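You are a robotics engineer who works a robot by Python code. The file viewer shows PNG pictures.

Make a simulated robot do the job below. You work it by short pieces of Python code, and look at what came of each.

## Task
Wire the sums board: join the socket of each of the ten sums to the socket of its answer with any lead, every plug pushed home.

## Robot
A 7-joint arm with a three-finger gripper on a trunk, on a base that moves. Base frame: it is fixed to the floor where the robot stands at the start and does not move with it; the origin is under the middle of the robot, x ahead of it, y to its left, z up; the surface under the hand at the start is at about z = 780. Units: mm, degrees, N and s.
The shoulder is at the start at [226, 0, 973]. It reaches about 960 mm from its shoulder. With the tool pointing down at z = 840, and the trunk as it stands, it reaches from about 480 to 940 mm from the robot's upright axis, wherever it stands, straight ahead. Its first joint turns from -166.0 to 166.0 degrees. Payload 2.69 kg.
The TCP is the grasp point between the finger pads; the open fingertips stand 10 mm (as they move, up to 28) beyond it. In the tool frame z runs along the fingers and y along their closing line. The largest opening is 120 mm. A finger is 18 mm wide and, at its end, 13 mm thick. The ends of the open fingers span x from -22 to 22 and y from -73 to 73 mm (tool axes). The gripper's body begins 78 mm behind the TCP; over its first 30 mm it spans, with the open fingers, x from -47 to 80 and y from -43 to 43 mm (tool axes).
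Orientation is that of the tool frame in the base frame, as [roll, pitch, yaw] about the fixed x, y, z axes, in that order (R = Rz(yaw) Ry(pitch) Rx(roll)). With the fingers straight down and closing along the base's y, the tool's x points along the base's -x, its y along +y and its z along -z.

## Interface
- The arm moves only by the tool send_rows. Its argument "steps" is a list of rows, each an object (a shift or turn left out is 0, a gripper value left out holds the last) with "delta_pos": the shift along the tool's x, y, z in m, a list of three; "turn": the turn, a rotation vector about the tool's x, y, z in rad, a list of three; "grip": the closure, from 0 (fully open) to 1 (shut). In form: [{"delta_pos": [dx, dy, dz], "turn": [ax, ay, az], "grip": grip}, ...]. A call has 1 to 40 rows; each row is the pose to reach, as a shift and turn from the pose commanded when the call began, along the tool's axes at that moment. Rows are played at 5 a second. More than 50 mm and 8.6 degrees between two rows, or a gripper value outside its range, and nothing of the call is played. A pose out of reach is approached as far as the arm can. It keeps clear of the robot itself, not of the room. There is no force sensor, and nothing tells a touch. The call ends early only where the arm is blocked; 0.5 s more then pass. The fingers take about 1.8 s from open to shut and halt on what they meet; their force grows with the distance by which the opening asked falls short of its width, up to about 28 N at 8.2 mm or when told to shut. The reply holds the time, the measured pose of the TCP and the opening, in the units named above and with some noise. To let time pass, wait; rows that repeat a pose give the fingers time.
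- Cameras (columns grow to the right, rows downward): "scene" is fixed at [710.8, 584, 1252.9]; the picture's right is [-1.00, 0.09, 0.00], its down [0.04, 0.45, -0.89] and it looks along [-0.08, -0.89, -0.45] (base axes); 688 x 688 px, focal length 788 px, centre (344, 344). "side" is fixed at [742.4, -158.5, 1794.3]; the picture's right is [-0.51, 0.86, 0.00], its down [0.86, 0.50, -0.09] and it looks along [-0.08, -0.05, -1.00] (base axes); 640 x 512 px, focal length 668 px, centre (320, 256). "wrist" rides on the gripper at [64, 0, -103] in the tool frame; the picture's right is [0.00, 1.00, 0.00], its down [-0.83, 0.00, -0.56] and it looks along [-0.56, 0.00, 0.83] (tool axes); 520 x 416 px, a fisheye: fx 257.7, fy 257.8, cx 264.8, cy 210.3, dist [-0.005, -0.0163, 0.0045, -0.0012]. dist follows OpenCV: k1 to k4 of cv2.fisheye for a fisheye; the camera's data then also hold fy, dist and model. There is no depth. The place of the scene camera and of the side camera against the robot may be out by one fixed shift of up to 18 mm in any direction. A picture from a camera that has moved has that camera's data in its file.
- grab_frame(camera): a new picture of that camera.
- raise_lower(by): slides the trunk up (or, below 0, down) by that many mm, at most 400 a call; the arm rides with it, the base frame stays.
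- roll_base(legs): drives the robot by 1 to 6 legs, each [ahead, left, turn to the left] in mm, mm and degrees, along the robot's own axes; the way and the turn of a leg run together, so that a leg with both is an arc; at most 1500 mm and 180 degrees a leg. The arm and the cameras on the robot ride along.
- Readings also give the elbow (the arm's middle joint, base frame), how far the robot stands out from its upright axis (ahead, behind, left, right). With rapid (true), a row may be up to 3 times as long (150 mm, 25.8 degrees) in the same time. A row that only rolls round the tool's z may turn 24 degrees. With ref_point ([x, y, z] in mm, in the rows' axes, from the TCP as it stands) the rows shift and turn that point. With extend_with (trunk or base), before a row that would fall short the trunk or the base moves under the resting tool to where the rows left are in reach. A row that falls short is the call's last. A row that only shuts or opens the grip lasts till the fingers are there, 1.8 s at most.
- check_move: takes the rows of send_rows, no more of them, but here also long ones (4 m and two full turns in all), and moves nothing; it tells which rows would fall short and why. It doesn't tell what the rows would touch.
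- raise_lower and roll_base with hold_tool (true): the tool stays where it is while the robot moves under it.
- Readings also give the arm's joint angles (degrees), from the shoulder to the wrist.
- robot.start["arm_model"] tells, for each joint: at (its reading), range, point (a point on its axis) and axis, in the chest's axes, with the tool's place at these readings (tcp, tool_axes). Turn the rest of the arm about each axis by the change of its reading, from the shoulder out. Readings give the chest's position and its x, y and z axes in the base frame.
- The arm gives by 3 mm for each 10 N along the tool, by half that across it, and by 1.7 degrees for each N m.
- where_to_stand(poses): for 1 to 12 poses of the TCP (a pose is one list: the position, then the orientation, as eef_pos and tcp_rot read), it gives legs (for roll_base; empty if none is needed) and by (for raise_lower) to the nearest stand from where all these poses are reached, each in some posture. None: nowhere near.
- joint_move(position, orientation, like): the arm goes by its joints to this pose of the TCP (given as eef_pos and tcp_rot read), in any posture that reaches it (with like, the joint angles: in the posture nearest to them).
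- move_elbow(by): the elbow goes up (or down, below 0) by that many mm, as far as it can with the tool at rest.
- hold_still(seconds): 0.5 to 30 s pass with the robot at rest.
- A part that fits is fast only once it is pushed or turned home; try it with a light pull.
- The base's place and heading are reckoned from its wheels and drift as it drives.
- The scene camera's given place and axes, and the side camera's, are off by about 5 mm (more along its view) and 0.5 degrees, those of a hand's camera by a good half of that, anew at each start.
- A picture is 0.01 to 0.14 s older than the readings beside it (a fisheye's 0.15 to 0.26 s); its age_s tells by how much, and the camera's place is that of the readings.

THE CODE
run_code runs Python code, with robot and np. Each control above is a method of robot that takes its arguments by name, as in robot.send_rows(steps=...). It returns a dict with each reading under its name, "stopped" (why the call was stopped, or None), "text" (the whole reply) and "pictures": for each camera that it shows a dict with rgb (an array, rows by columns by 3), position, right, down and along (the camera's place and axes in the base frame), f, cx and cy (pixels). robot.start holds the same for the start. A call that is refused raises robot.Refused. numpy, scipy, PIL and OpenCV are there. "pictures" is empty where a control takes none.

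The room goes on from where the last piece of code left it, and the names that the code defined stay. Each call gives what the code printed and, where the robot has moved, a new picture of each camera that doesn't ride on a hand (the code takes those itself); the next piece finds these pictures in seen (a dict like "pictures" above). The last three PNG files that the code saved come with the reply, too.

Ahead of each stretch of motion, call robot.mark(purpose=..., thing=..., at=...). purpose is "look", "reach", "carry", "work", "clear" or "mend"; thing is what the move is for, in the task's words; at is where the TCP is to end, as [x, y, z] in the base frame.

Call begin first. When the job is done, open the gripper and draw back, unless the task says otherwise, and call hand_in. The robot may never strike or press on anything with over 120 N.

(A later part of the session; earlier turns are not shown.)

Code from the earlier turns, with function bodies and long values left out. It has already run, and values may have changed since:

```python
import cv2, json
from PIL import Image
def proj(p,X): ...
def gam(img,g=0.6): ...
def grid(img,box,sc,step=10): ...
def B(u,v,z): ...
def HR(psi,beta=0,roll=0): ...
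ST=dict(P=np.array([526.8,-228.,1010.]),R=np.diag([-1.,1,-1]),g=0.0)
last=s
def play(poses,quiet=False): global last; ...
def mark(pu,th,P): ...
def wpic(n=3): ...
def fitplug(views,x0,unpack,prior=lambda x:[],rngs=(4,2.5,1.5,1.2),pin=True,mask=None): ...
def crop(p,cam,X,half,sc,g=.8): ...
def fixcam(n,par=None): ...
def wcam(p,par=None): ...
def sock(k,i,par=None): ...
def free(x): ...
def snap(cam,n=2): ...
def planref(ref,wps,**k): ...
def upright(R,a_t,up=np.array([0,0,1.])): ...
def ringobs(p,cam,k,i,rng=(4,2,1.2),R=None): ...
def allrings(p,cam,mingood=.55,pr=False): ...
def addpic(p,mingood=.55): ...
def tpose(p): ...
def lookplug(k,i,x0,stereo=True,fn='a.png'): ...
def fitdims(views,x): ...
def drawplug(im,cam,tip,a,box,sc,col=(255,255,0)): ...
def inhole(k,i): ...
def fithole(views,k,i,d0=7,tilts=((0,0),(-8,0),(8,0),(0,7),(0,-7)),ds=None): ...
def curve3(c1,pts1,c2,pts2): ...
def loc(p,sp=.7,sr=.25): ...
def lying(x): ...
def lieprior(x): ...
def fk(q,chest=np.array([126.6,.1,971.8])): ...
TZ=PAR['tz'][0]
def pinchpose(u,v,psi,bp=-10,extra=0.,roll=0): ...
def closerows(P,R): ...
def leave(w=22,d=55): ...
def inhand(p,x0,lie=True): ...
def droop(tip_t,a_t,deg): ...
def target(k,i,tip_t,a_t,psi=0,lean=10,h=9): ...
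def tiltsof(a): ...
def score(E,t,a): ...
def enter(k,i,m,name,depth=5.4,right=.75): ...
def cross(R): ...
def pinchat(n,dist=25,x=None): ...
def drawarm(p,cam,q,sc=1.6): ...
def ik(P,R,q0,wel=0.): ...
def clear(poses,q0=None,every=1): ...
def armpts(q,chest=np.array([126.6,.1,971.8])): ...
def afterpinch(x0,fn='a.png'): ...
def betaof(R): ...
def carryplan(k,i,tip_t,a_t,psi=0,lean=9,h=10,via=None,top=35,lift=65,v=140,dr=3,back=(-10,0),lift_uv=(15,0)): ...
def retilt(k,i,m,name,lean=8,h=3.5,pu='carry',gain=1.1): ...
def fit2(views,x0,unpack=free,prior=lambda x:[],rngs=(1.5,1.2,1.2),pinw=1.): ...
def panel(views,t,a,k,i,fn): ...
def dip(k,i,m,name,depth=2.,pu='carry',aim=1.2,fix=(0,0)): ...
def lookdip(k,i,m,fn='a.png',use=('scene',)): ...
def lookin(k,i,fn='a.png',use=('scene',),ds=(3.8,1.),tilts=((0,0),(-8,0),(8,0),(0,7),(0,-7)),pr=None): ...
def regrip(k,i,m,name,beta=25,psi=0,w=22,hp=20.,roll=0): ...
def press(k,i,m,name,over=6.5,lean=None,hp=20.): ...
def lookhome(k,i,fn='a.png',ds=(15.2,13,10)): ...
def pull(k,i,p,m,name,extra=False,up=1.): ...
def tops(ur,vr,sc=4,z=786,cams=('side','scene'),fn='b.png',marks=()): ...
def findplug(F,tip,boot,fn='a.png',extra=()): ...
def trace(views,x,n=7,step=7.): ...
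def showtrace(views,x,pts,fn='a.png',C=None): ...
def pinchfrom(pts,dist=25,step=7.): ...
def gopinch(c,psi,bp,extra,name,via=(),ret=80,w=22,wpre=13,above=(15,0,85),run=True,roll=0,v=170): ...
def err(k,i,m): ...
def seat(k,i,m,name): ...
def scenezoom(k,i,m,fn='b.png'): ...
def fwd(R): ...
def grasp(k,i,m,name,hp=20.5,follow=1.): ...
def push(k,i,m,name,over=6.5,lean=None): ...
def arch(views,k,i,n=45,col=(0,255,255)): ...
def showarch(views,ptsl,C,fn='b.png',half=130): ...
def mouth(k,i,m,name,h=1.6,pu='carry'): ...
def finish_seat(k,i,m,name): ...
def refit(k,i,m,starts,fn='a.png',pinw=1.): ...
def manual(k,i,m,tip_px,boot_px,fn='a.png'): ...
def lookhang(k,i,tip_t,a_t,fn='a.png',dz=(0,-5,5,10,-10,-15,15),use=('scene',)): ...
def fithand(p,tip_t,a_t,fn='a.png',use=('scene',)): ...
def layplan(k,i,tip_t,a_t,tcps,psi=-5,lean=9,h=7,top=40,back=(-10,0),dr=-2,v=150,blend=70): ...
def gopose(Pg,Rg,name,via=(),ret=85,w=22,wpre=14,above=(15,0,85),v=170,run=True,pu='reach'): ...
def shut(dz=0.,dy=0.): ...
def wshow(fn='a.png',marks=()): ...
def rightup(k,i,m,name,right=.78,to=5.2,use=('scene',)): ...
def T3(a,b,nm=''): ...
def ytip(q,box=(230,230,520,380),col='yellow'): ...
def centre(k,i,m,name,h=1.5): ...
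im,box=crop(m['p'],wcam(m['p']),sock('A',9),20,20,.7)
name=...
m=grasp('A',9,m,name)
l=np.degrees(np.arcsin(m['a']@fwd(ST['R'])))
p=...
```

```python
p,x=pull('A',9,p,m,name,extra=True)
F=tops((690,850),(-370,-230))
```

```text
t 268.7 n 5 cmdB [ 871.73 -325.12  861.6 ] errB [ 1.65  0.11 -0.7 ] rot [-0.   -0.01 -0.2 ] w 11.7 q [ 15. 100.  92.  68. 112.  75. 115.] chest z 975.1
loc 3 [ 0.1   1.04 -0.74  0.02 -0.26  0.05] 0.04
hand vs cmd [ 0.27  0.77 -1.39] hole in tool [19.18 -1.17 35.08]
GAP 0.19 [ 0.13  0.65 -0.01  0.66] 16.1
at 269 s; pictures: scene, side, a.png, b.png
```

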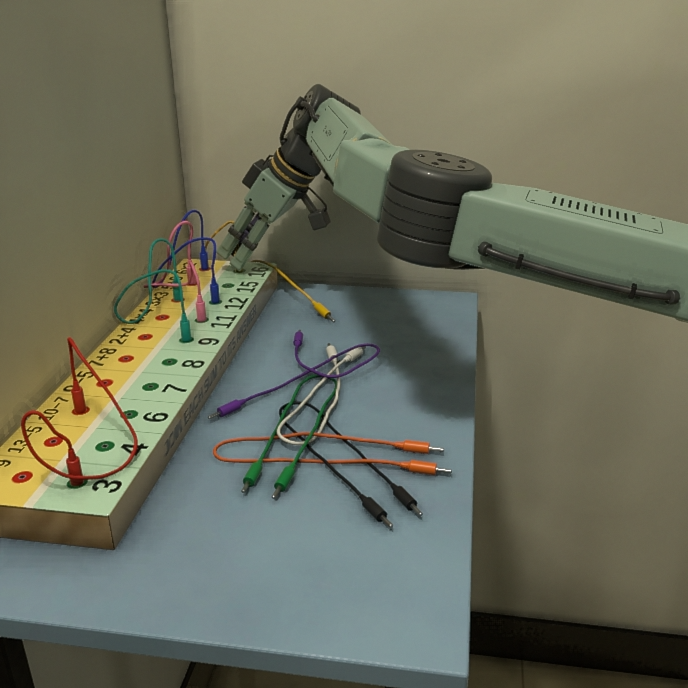

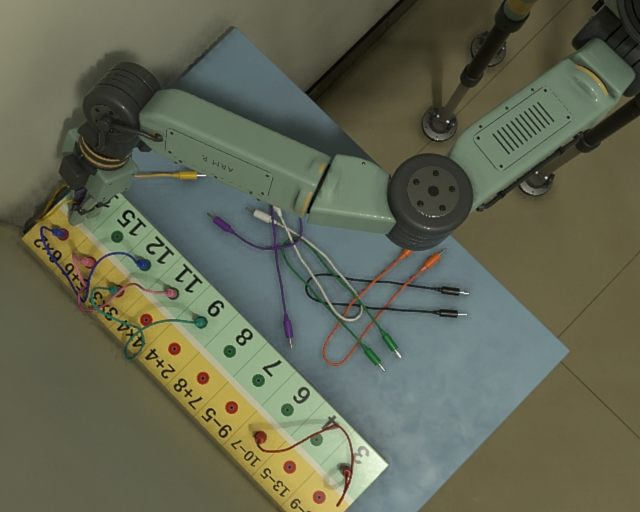

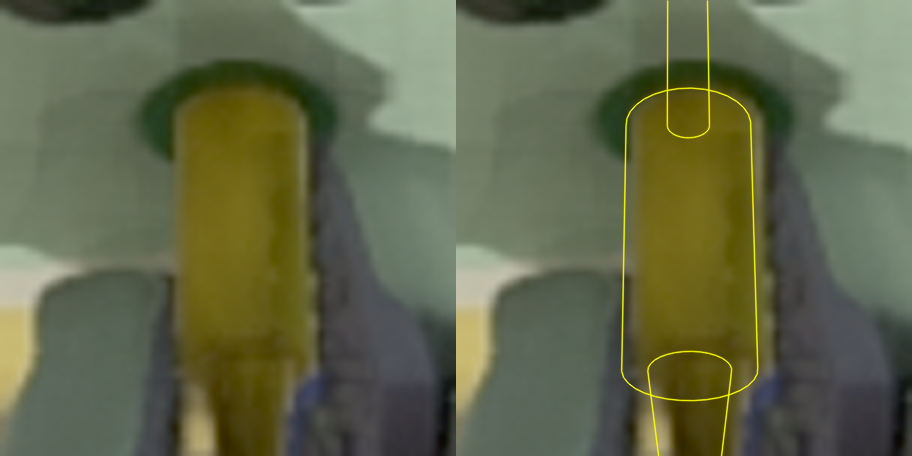

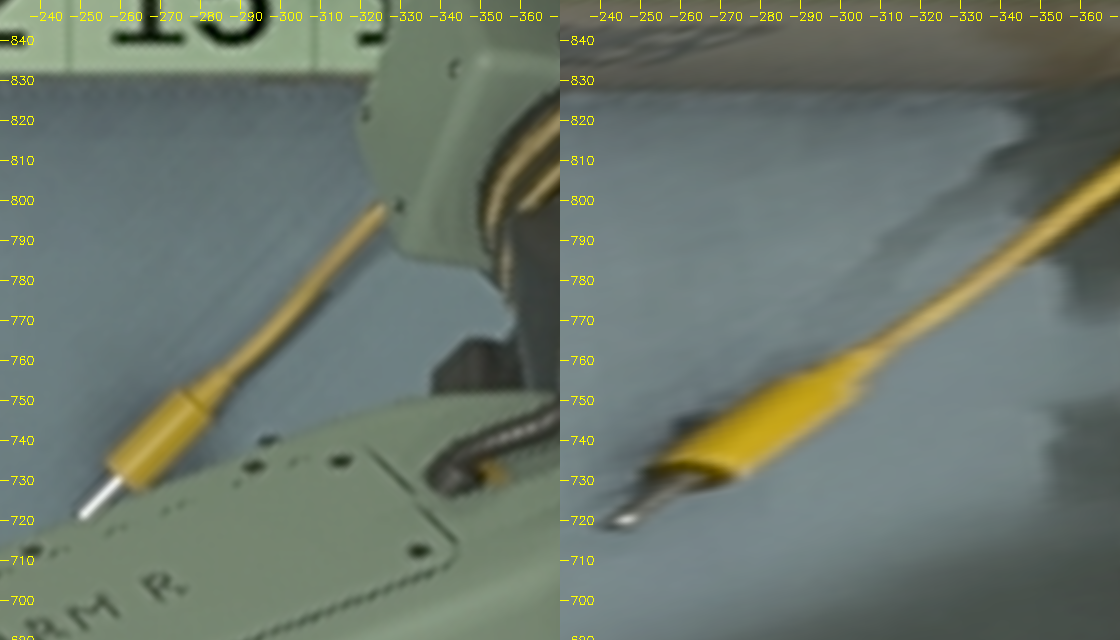

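```python
views=[(fixcam(n),q) for n,q in F.items()]
x,E,er=fitplug(views,[720,-250,TZ+3,-46,10],lying,rngs=(2.5,1.5,1.2)); print(x,er,score(E,*lying(x)))
pts=trace(views,x,8); showtrace(views,x,pts)
c,psi,sl=pinchfrom(pts); print(c,psi,sl)
Rg=HR(psi+3,x[4]-12.5); Pg=B(*c)-Rg@np.array([0,0,18.])
gopose(Pg,Rg,name,via=[],ret=80,above=(-5,5,75),run=False)
```

```text
[ 719.66 -250.02  782.73  -42.34   14.53] 0.01695577499414508 [31.8, 29.9]
[[756.1, -283.3, 14.4], [760.9, -287.6, 17.1], [765.8, -292.1, 19.2], [771.0, -296.3, 21.3], [776.4, -300.3, 23.4], [781.8, -304.3, 25.5], [787.0, -308.6, 27.2], [792.3, -312.9, 29.0], [797.6, -316.7, 31.4]]
[ 774.09 -298.61  803.63] -38.07331932865771 17.102824199887927
16 every row is in reach
clearance {'side': (35, 'hand'), 'back': (73, 'hand'), 'table': (14, 'hand')} q end [ 16.  96.  85.  61.  88.  95. 152.] ik err 0.0
at 269 s; pictures: scene, side, a.png
```

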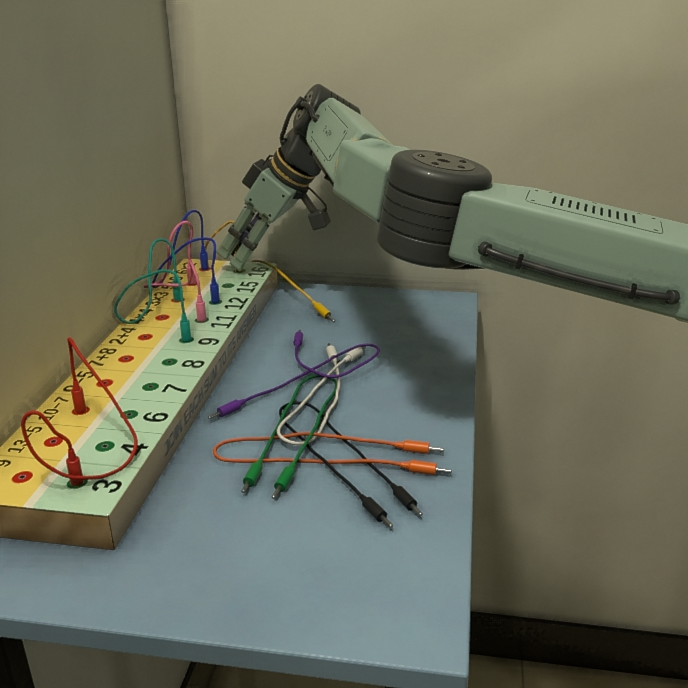

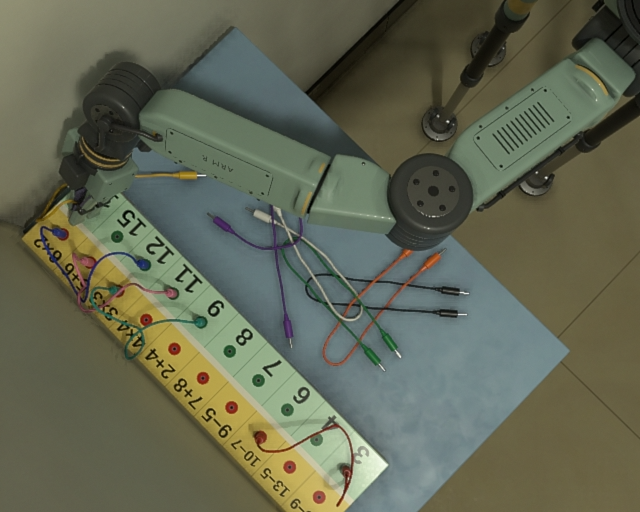

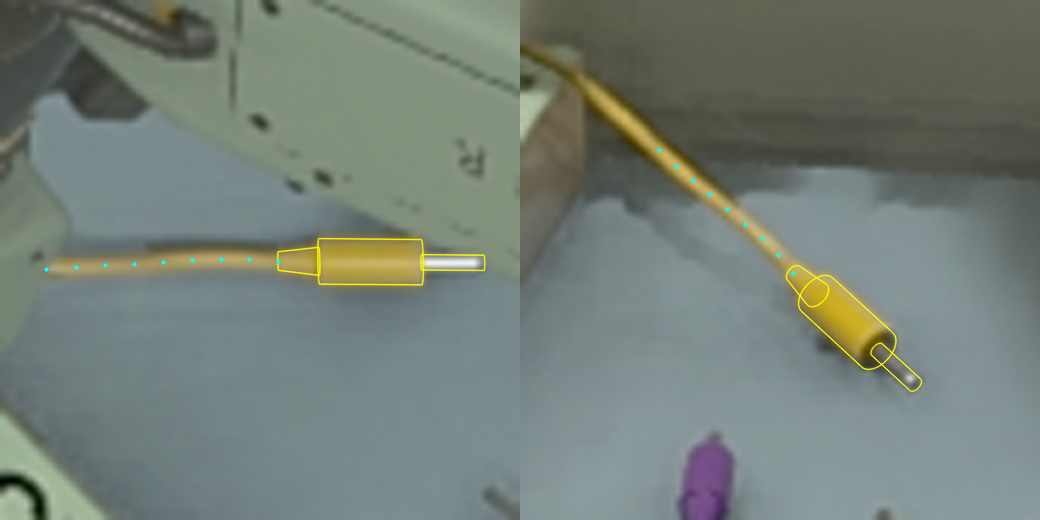

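```python
Rg=HR(-39,2); Pg=B(*c)-Rg@np.array([0,0,18.])
name='the second yellow plug: pinch its cable'
if gopose(Pg,Rg,name,via=[],ret=80,above=(-5,5,75)):
    p=wshow(marks=pts[:8])
def zoomboard(C,half=90,fn='b.png',marks=()):
    vs=[(fixcam('scene'),snap('scene',5)),(fixcam('side'),snap('side',5))]; ims=[]
    for cam,q in vs:
        px=np.linalg.norm(proj(cam,C+B(1,0,0))-proj(cam,C)); h=int(half*px); c_=proj(cam,C)[0].round().astype(int); H_,W_=q['rgb'].shape[:2]
        x0=int(np.clip(c_[0]-h,0,W_-2*h)); y0=int(np.clip(c_[1]-h,0,H_-2*h)); im=grid(gam(q['rgb'],.75),(x0,y0,x0+2*h,y0+2*h),400/h,10); ims.append(cv2.resize(im,(800,800)))
    Image.fromarray(np.hstack(ims)).save(fn)
zoomboard(sock('S',6)+[0,0,35])
```

```text
17 every row is in reach
clearance {'side': (35, 'hand'), 'back': (72, 'hand'), 'table': (14, 'hand')} q end [ 16.  96.  85.  61.  88.  95. 156.] ik err 0.0
t 272.7 n 17 cmdB [ 773.6  -298.21  821.62] errB [-0.64  0.02 -0.72] rot [ 0.11  0.3  -0.01] w 14.6 q [ 16.  96.  86.  61.  87.  95. 156.] chest z 971.8
at 273 s; pictures: scene, side, a.png, b.png
```

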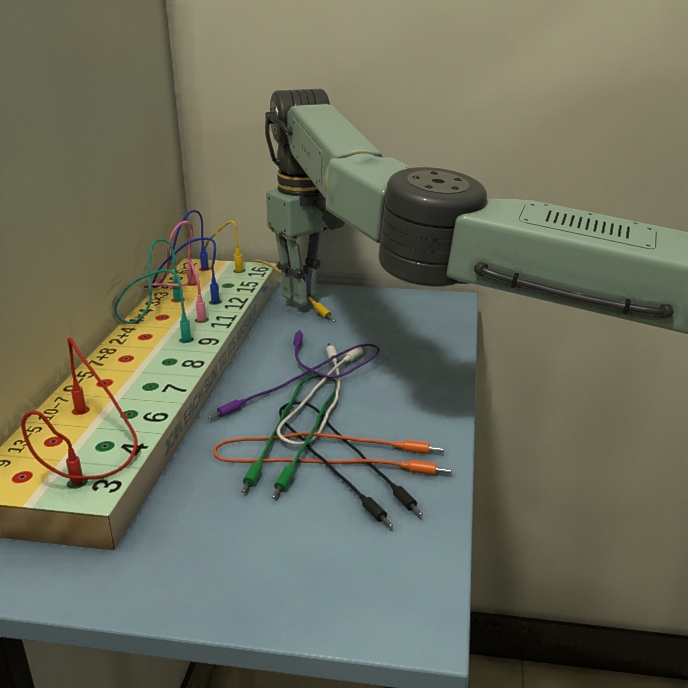

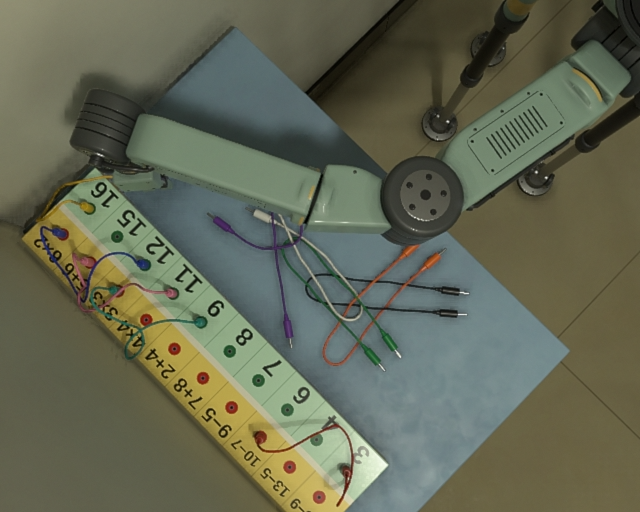

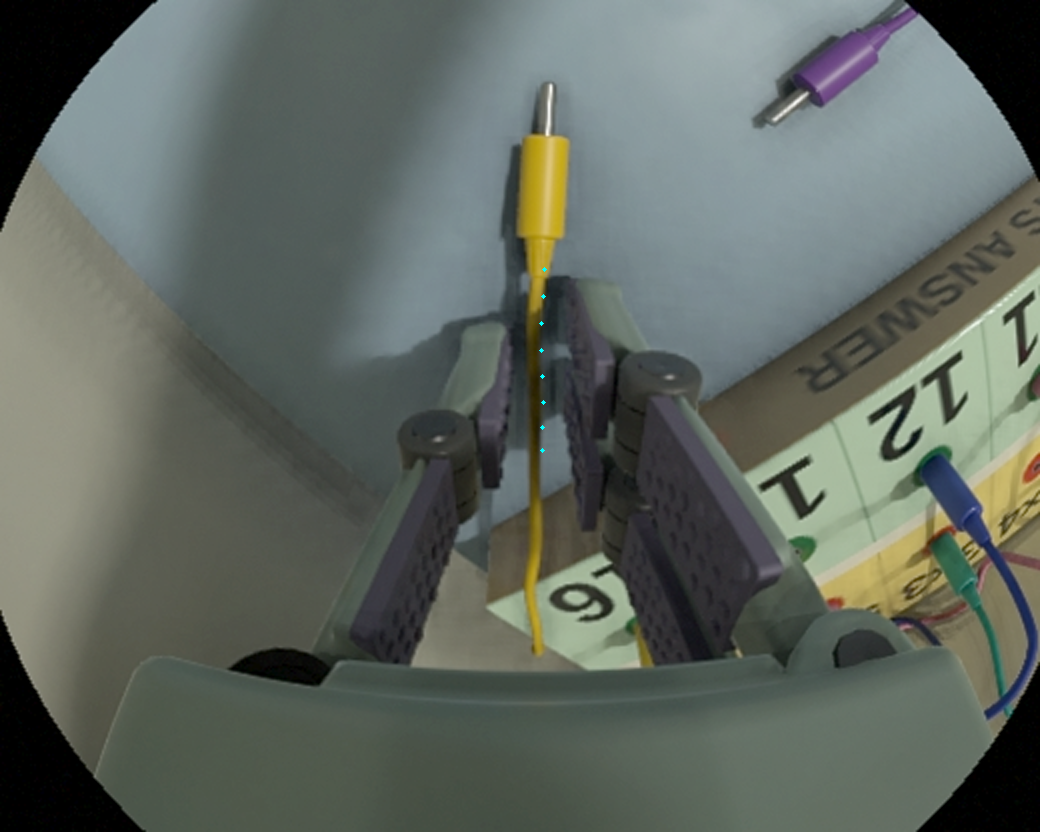

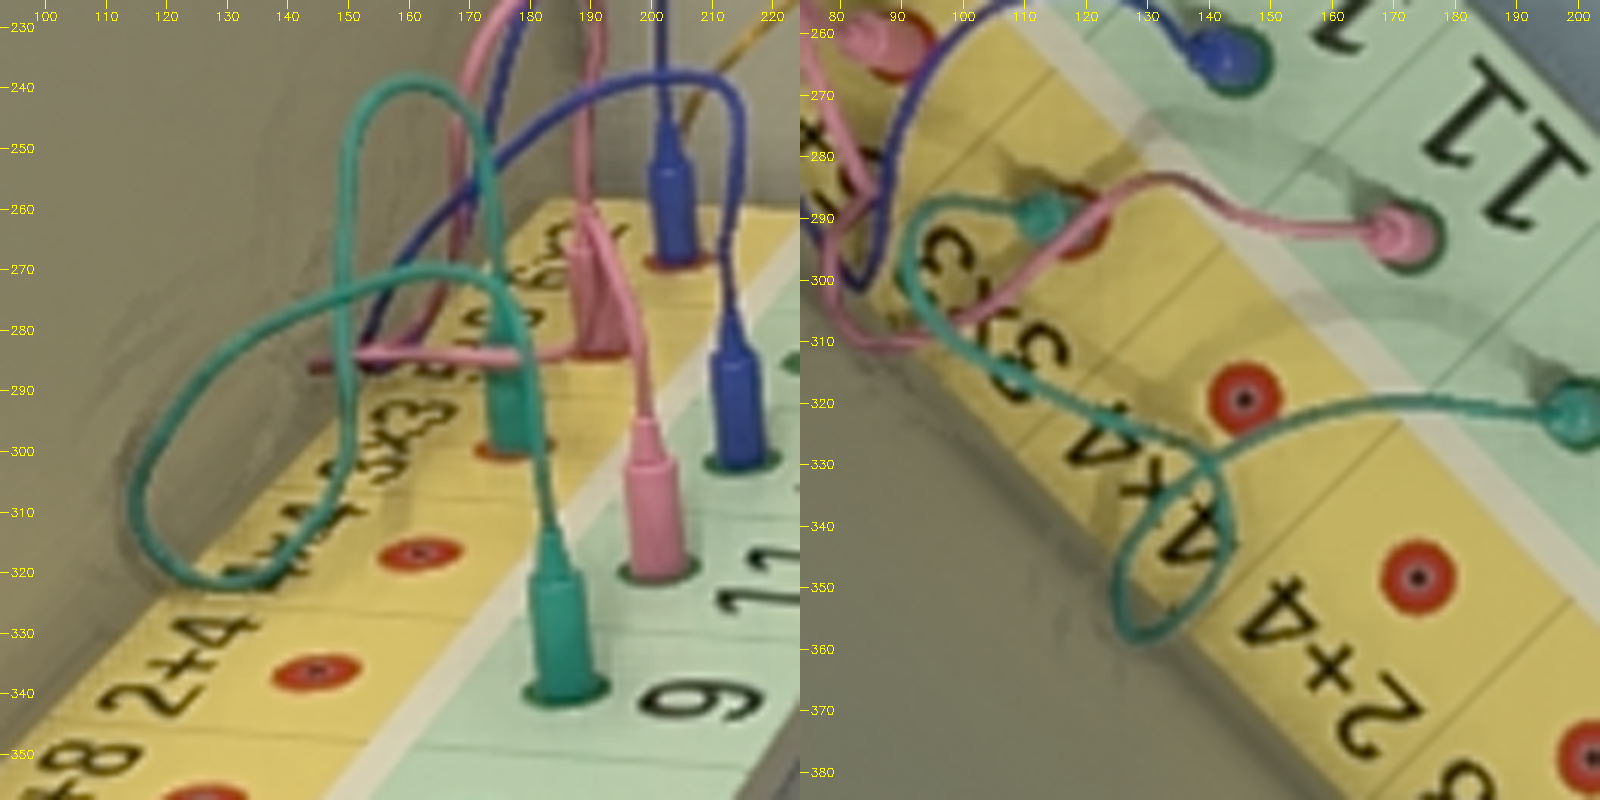

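```python
shut(dy=-.8)
p=wpic(2); cw=wcam(p); Pm,Rm=tpose(p); t0,a0=lying(x)
tip_t,a_t=fithand(p,(t0-Pm)@Rm,a0@Rm)
name='the second yellow plug to the socket of 4x4'
ps,tip2,a2=carryplan('S',6,tip_t,a_t,psi=20,top=95,lean=9,h=8,dr=4,via=[(825,-290,965),(903,-262,985),(920,-185,975)],lift=80,lift_uv=(12,-10),back=(-6,-3),v=150)
```

```text
t 274.3 n 3 cmdB [ 773.1  -298.84  821.62] errB [ 0.9  -1.36 -0.82] rot [ 0.11  0.3  -0.01] w 1.9 q [ 17.  96.  86.  60.  87.  95. 156.] chest z 971.8
loc 1 [ 1.13  2.12  0.91  0.   -0.06  0.09] 0.01
wrist [72.84 -3.47 35.75  0.04 -0.29] 39.1
stereo [72.95 -4.03 36.95  0.05 -0.23] [36.0, 37.3]
beta 64 rows 23 every row is in reach
clearance {'side': (41, 'wrist'), 'back': (14, 'hand'), 'table': (15, 'hand')} q end [  3. 108. 104.  83. 135.  84.  83.] ik err 0.0
at 274 s; pictures: scene, side, a.png
```

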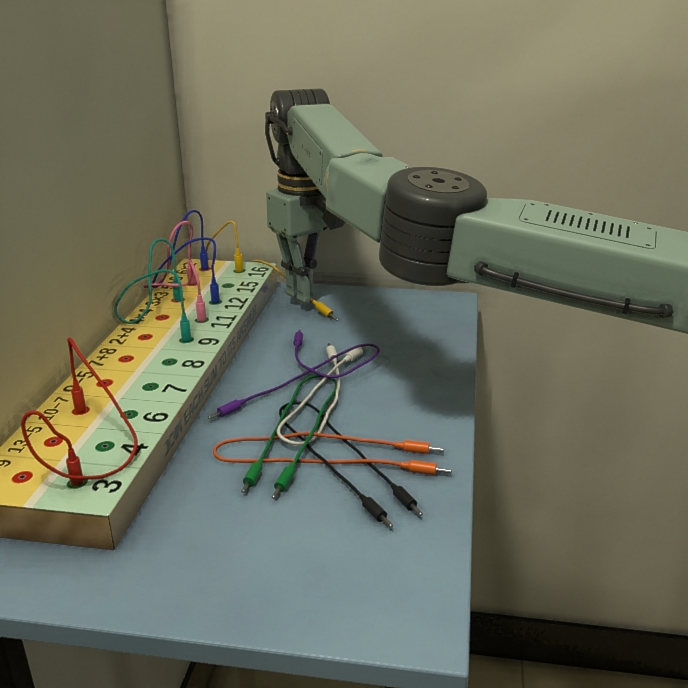

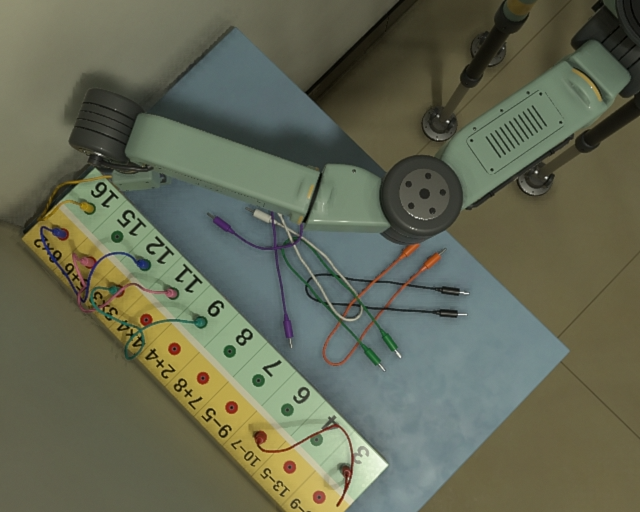

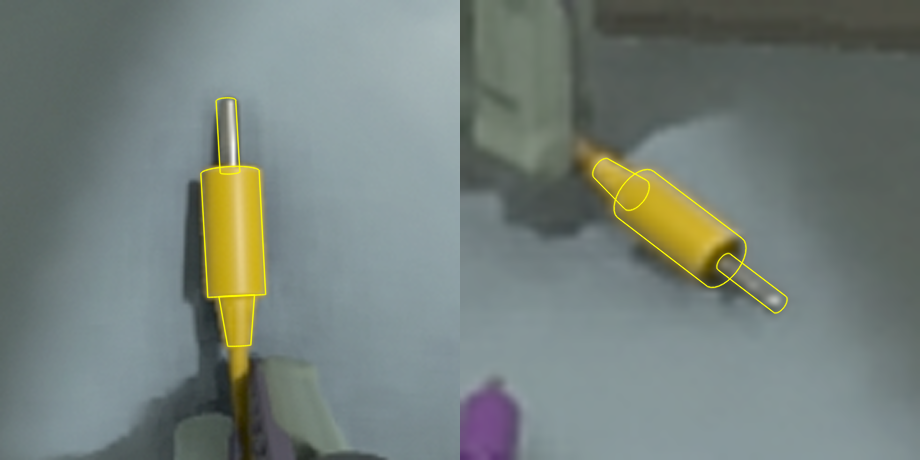

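```python
ps,tip2,a2=carryplan('S',6,tip_t,a_t,psi=20,top=95,lean=8,h=8,dr=6.5,via=[(825,-290,965),(903,-262,985),(920,-185,975)],lift=80,lift_uv=(12,-10),back=(-6,-3),v=150)
mark('carry',name,ps[-1][0]); play(ps); m=lookhang('S',6,tip2,a2)
Image.fromarray(cv2.resize(gam(m['p']['rgb'],.75),None,fx=2,fy=2,interpolation=cv2.INTER_CUBIC)).save('b.png')
```

```text
beta 62 rows 23 every row is in reach
clearance {'side': (41, 'wrist'), 'back': (15, 'hand'), 'table': (15, 'hand')} q end [  3. 108. 104.  83. 133.  84.  84.] ik err 0.0
t 279.4 n 23 cmdB [ 925.34 -151.86  911.66] errB [-1.12 -2.28 -2.36] rot [-0.07 -0.13 -0.29] w 1.9 q [  2. 104.  99.  83. 138.  86.  87.] chest z 974.1
loc 10 [-0.9   0.32 -1.29  0.01 -0.1  -0.12] 0.07
wrist only [-10.37 -12.75   9.16] [13.9  12.61] 36.2
stereo     [ -4.68 -10.96   6.67] [10.48 11.37] [40.2, 34.0] [ 0.27  0.51 -0.05  0.09 -0.02  0.02]
rigid      [-1.3  -1.54  5.51] [7.36 2.75]
in tool [ 72.4  -11.75  37.24] [-0.96  0.17 -0.24] hand-cmd [-1.57 -1.45 -2.51]
at 279 s; pictures: scene, side, a.png, b.png
```

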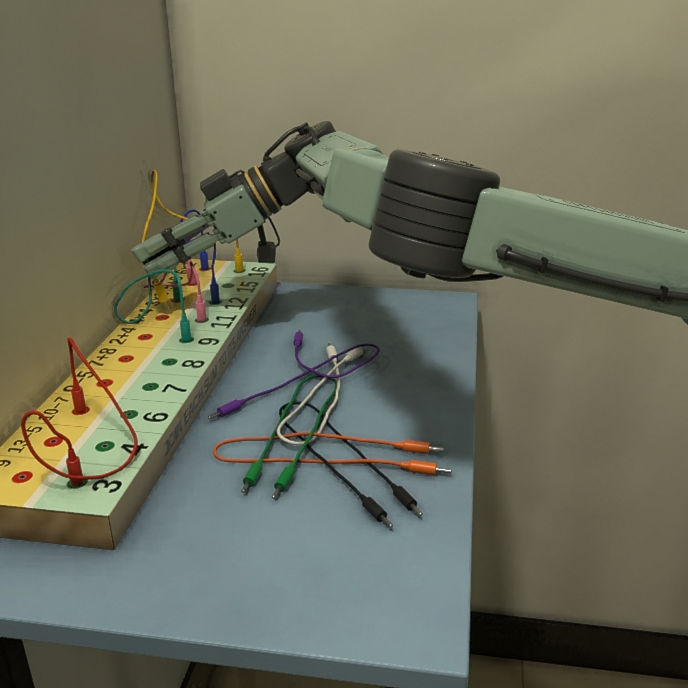

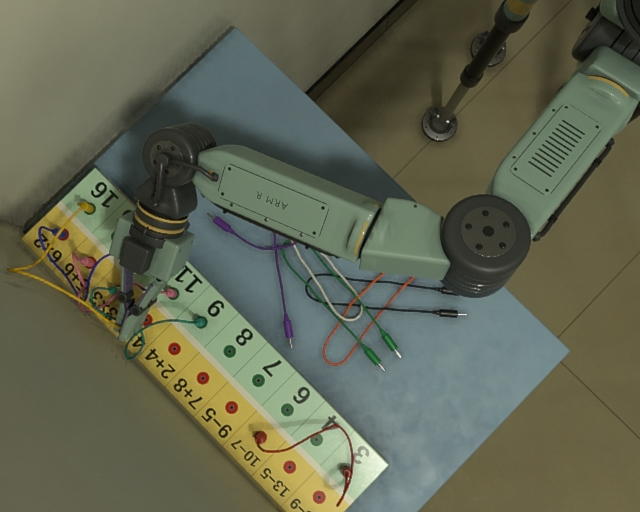

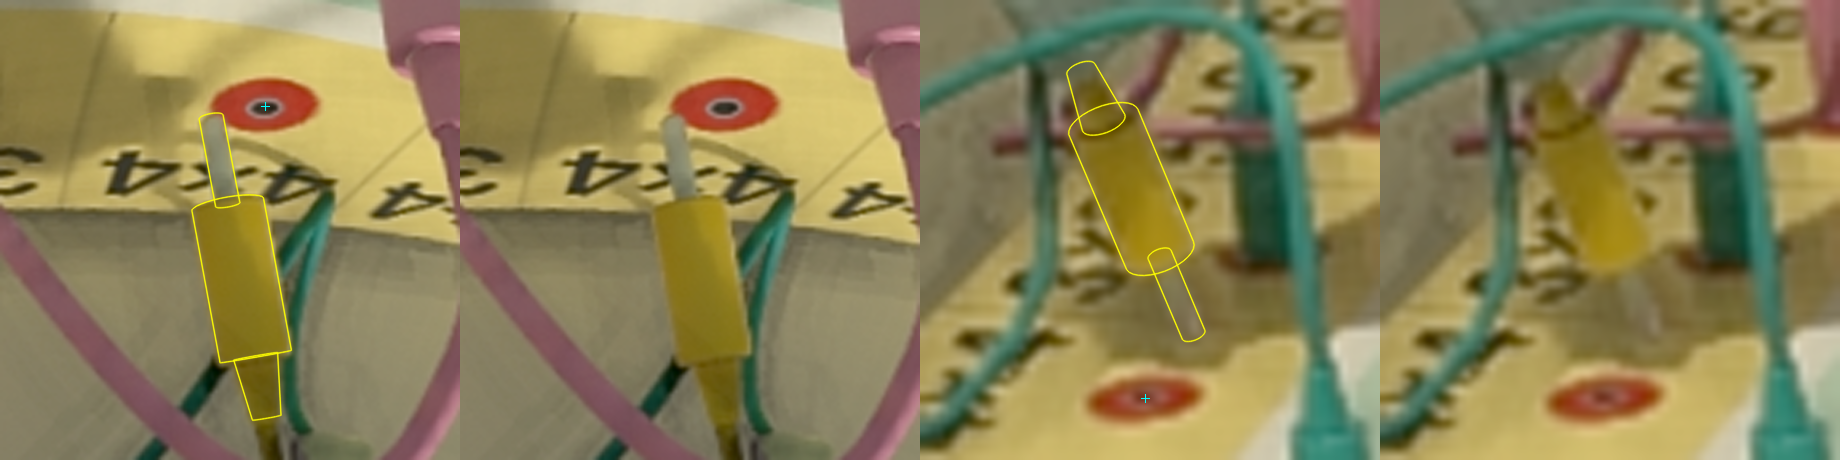

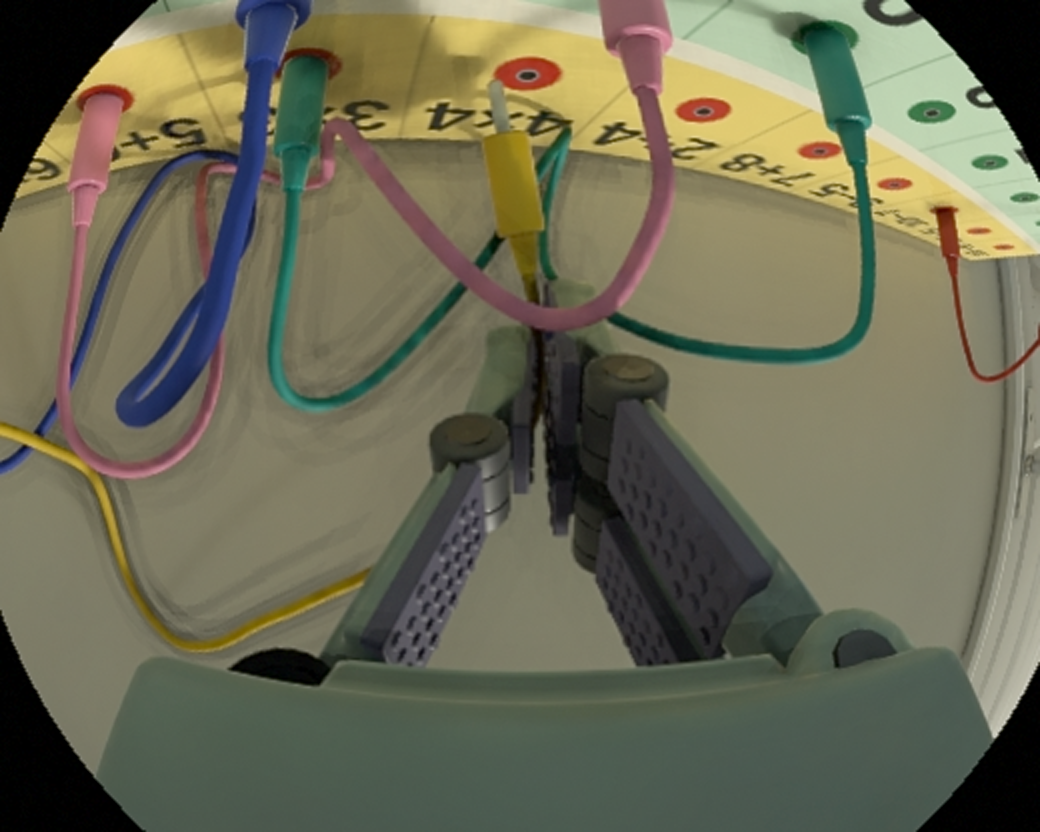

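```python
m=mouth('S',6,m,name,h=2.0); print(err('S',6,m))
```

```text
t 280.5 n 5 cmdB [ 928.28 -141.19  906.98] errB [-0.79 -0.43 -0.88] rot [-0.   -0.01 -0.31] w 1.9 q [  1. 104.  99.  84. 138.  86.  87.] chest z 974.1
loc 8 [-1.01  0.55 -0.84 -0.01 -0.07 -0.1 ] 0.08
wrist only [-3.85  0.13  4.06] [ 9.98 11.24] 34.6
stereo     [-1.19  1.03  2.57] [10.25 11.17] [37.5, 32.6] [ 0.24  0.52  0.03  0.05 -0.31  0.18]
rigid      [-1.74  1.12  2.81] [10.55 11.37]
in tool [ 72.36 -12.04  37.78] [-0.95  0.17 -0.24] hand-cmd [-1.48 -0.03 -1.7 ]
[-0.98  1.26  2.57]
at 281 s; pictures: scene, side, a.png
```

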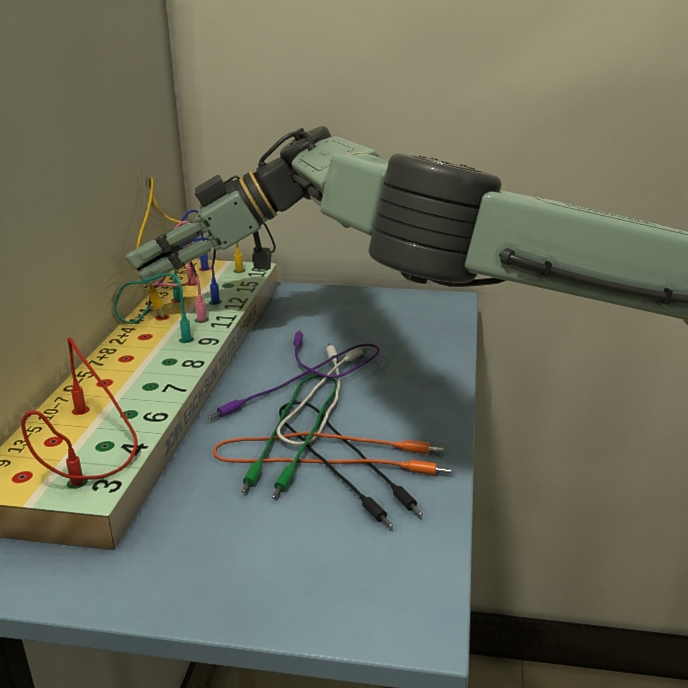

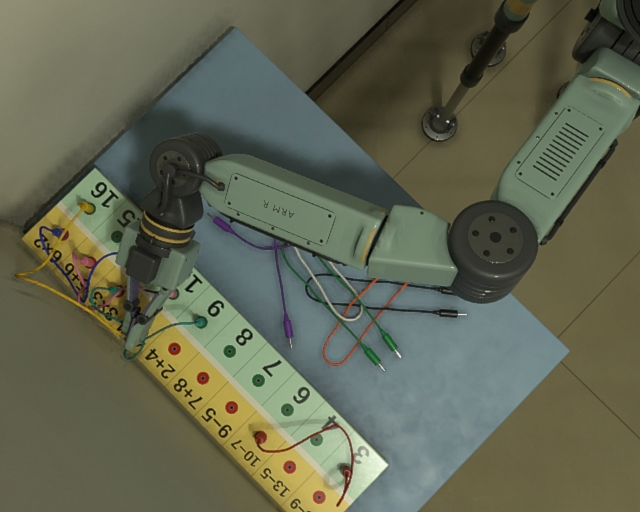

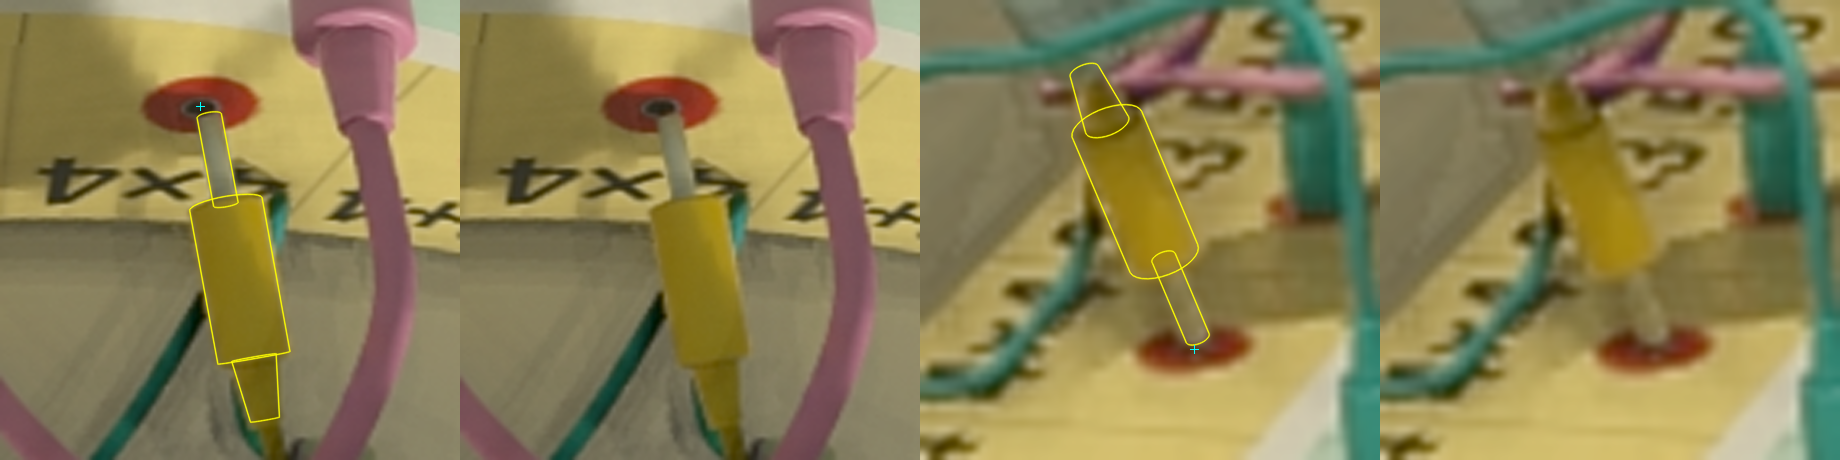

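```python
m=dip('S',6,m,name,fix=(0,-.5)); print(m['x'])
```

```text
t 281.8 n 4 cmdB [ 928.87 -143.38  902.41] errB [ 0.21  0.41 -1.51] rot [-0.03  0.09 -0.31] w 1.9 q [  1. 103. 100.  84. 138.  85.  87.] chest z 974.1
loc 7 [-0.05  0.81 -0.41  0.   -0.13 -0.12] 0.06
tip [ 0.15  0.45 -1.58] lean [10.25  9.38] at the surface [0.44 0.71] [24.4, 26.3]
[ 1.62 10.25  9.38  0.44  0.71]
at 282 s; pictures: scene, side, a.png
```

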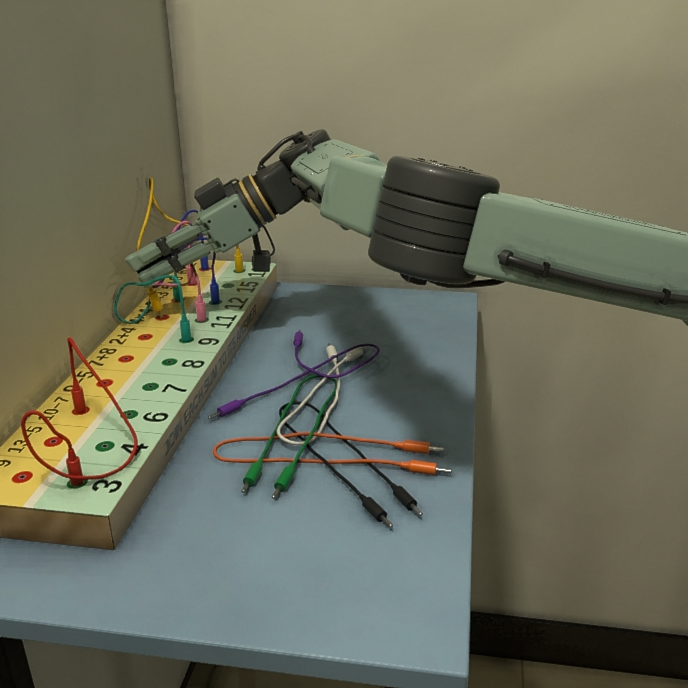

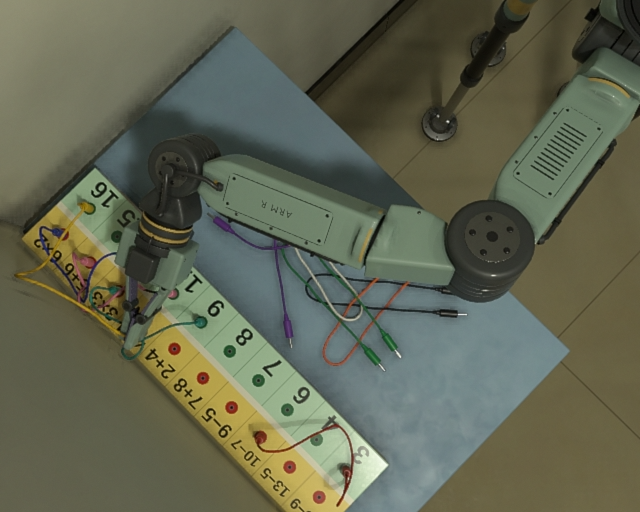

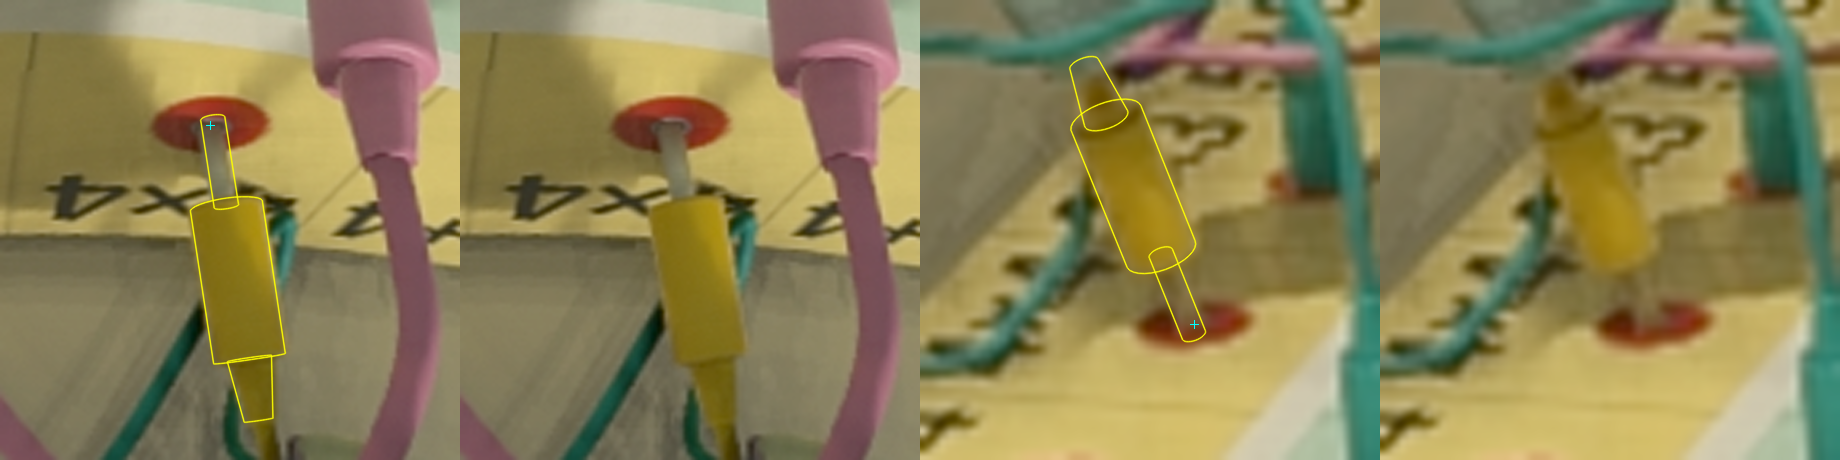

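```python
m=rightup('S',6,m,name,to=5.5)
if m['x'][0]>3.2:
    name='the yellow plug in the socket of 4x4'
    m=regrip('S',6,m,name,beta=34,psi=20,w=21); scenezoom('S',6,m)
    Image.fromarray(cv2.resize(gam(m['p']['rgb'],.75),None,fx=2,fy=2,interpolation=cv2.INTER_CUBIC)).save('c.png')
```

```text
t 283.2 n 4 cmdB [ 922.43 -149.26  899.48] errB [-0.31 -0.77  1.32] rot [-0.05 -0.02 -0.3 ] w 1.9 q [  2. 103. 100.  84. 138.  86.  86.] chest z 974.1
loc 9 [-0.23  0.64 -0.5  -0.02 -0.17 -0.14] 0.05
in hole: depth,tilts,offset [ 3.12  2.47  2.28 -0.11  0.33] [23.8, 30.6]
hole in tool [66.41 -7.1  43.81] hand-cmd [-0.65 -0.16  0.5 ]
at 283 s; pictures: scene, side, a.png
```

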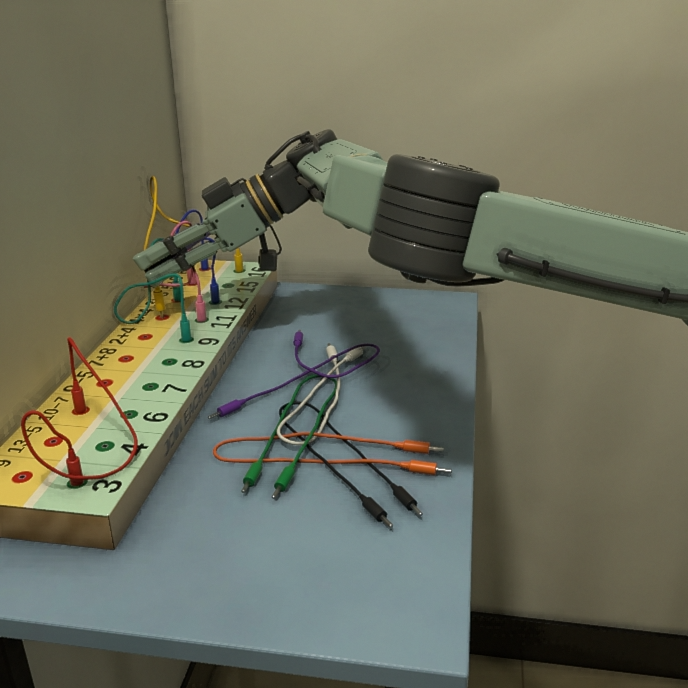

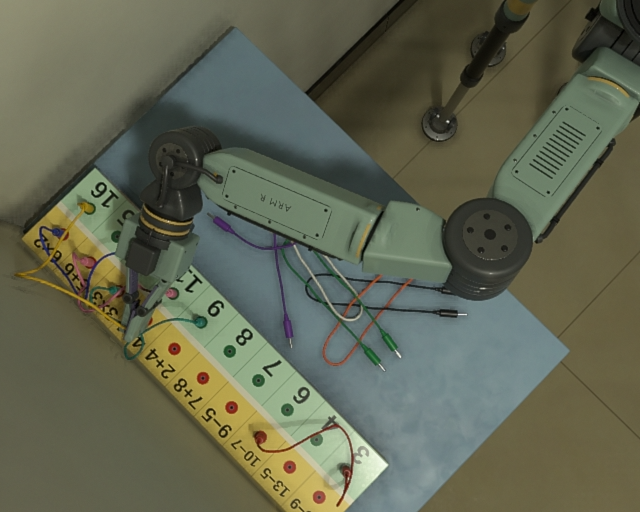

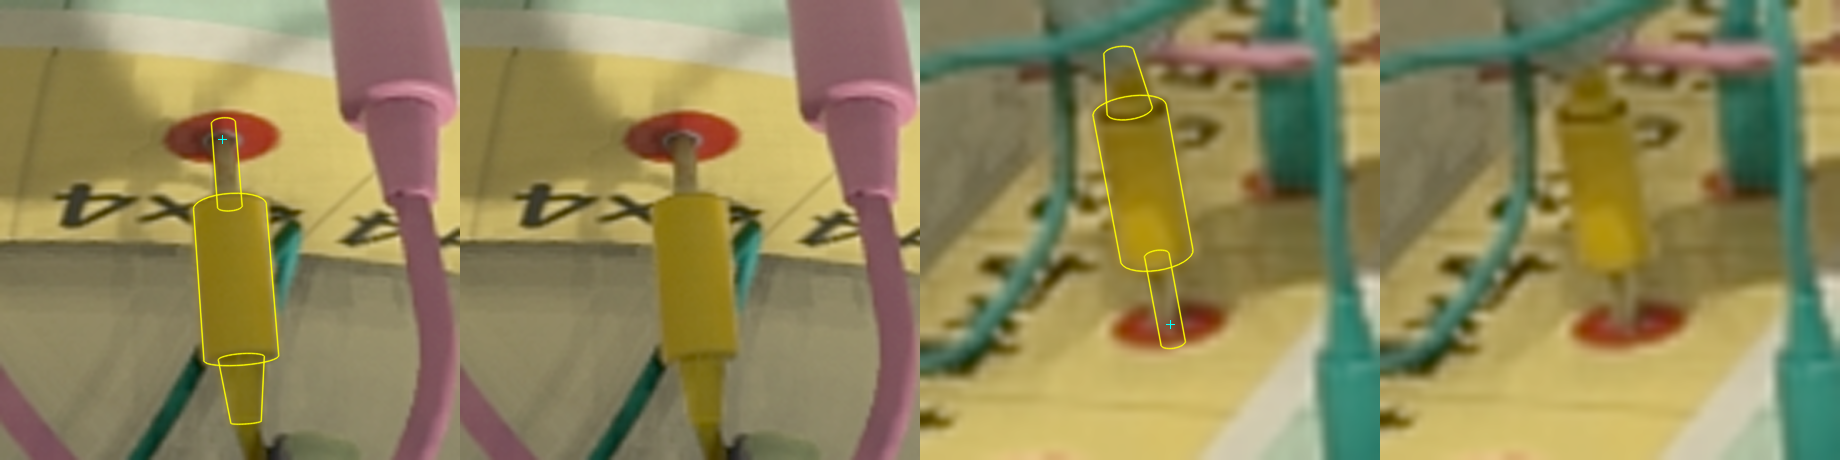

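```python
P=ST['P']+B(-.8,-.8,-1.8); mark('carry',name,P); play([(P,ST['R'],1.)])
m=lookin('S',6)
if m['x'][0]>3.2:
    name='the yellow plug in the socket of 4x4'
    m=regrip('S',6,m,name,beta=34,psi=20,w=21); scenezoom('S',6,m)
    Image.fromarray(cv2.resize(gam(m['p']['rgb'],.75),None,fx=2,fy=2,interpolation=cv2.INTER_CUBIC)).save('c.png')
```

```text
t 283.8 n 1 cmdB [ 921.63 -150.06  897.68] errB [-1.45 -0.47  0.82] rot [-0.   -0.01 -0.31] w 1.9 q [  2. 103. 100.  84. 138.  86.  86.] chest z 974.1
loc 9 [-0.71  0.   -0.05  0.03 -0.18 -0.15] 0.05
in hole: depth,tilts,offset [ 3.39 -3.67 -1.16  0.2   0.16] [22.7, 27.4]
hole in tool [63.9  -6.23 44.5 ] hand-cmd [-1.27 -0.68  0.34]
every row is in reach
t 291.3 n 10 cmdB [ 926.4  -151.09  872.19] errB [ 0.52 -1.53  0.31] rot [-0.11  0.07  0.04] w 16.9 q [  5. 100.  89.  65. 114.  86. 104.] chest z 974.1
loc 11 [-0.15  0.69  0.52 -0.06 -0.1  -0.02] 0.05
in hole: depth,tilts,offset [ 3.36  2.87 -0.62  0.11 -0.27] [19.9]
hole in tool [25.31  0.55 46.39] hand-cmd [-0.41 -0.68  1.  ]
at 291 s; pictures: scene, side, a.png, b.png, c.png
```

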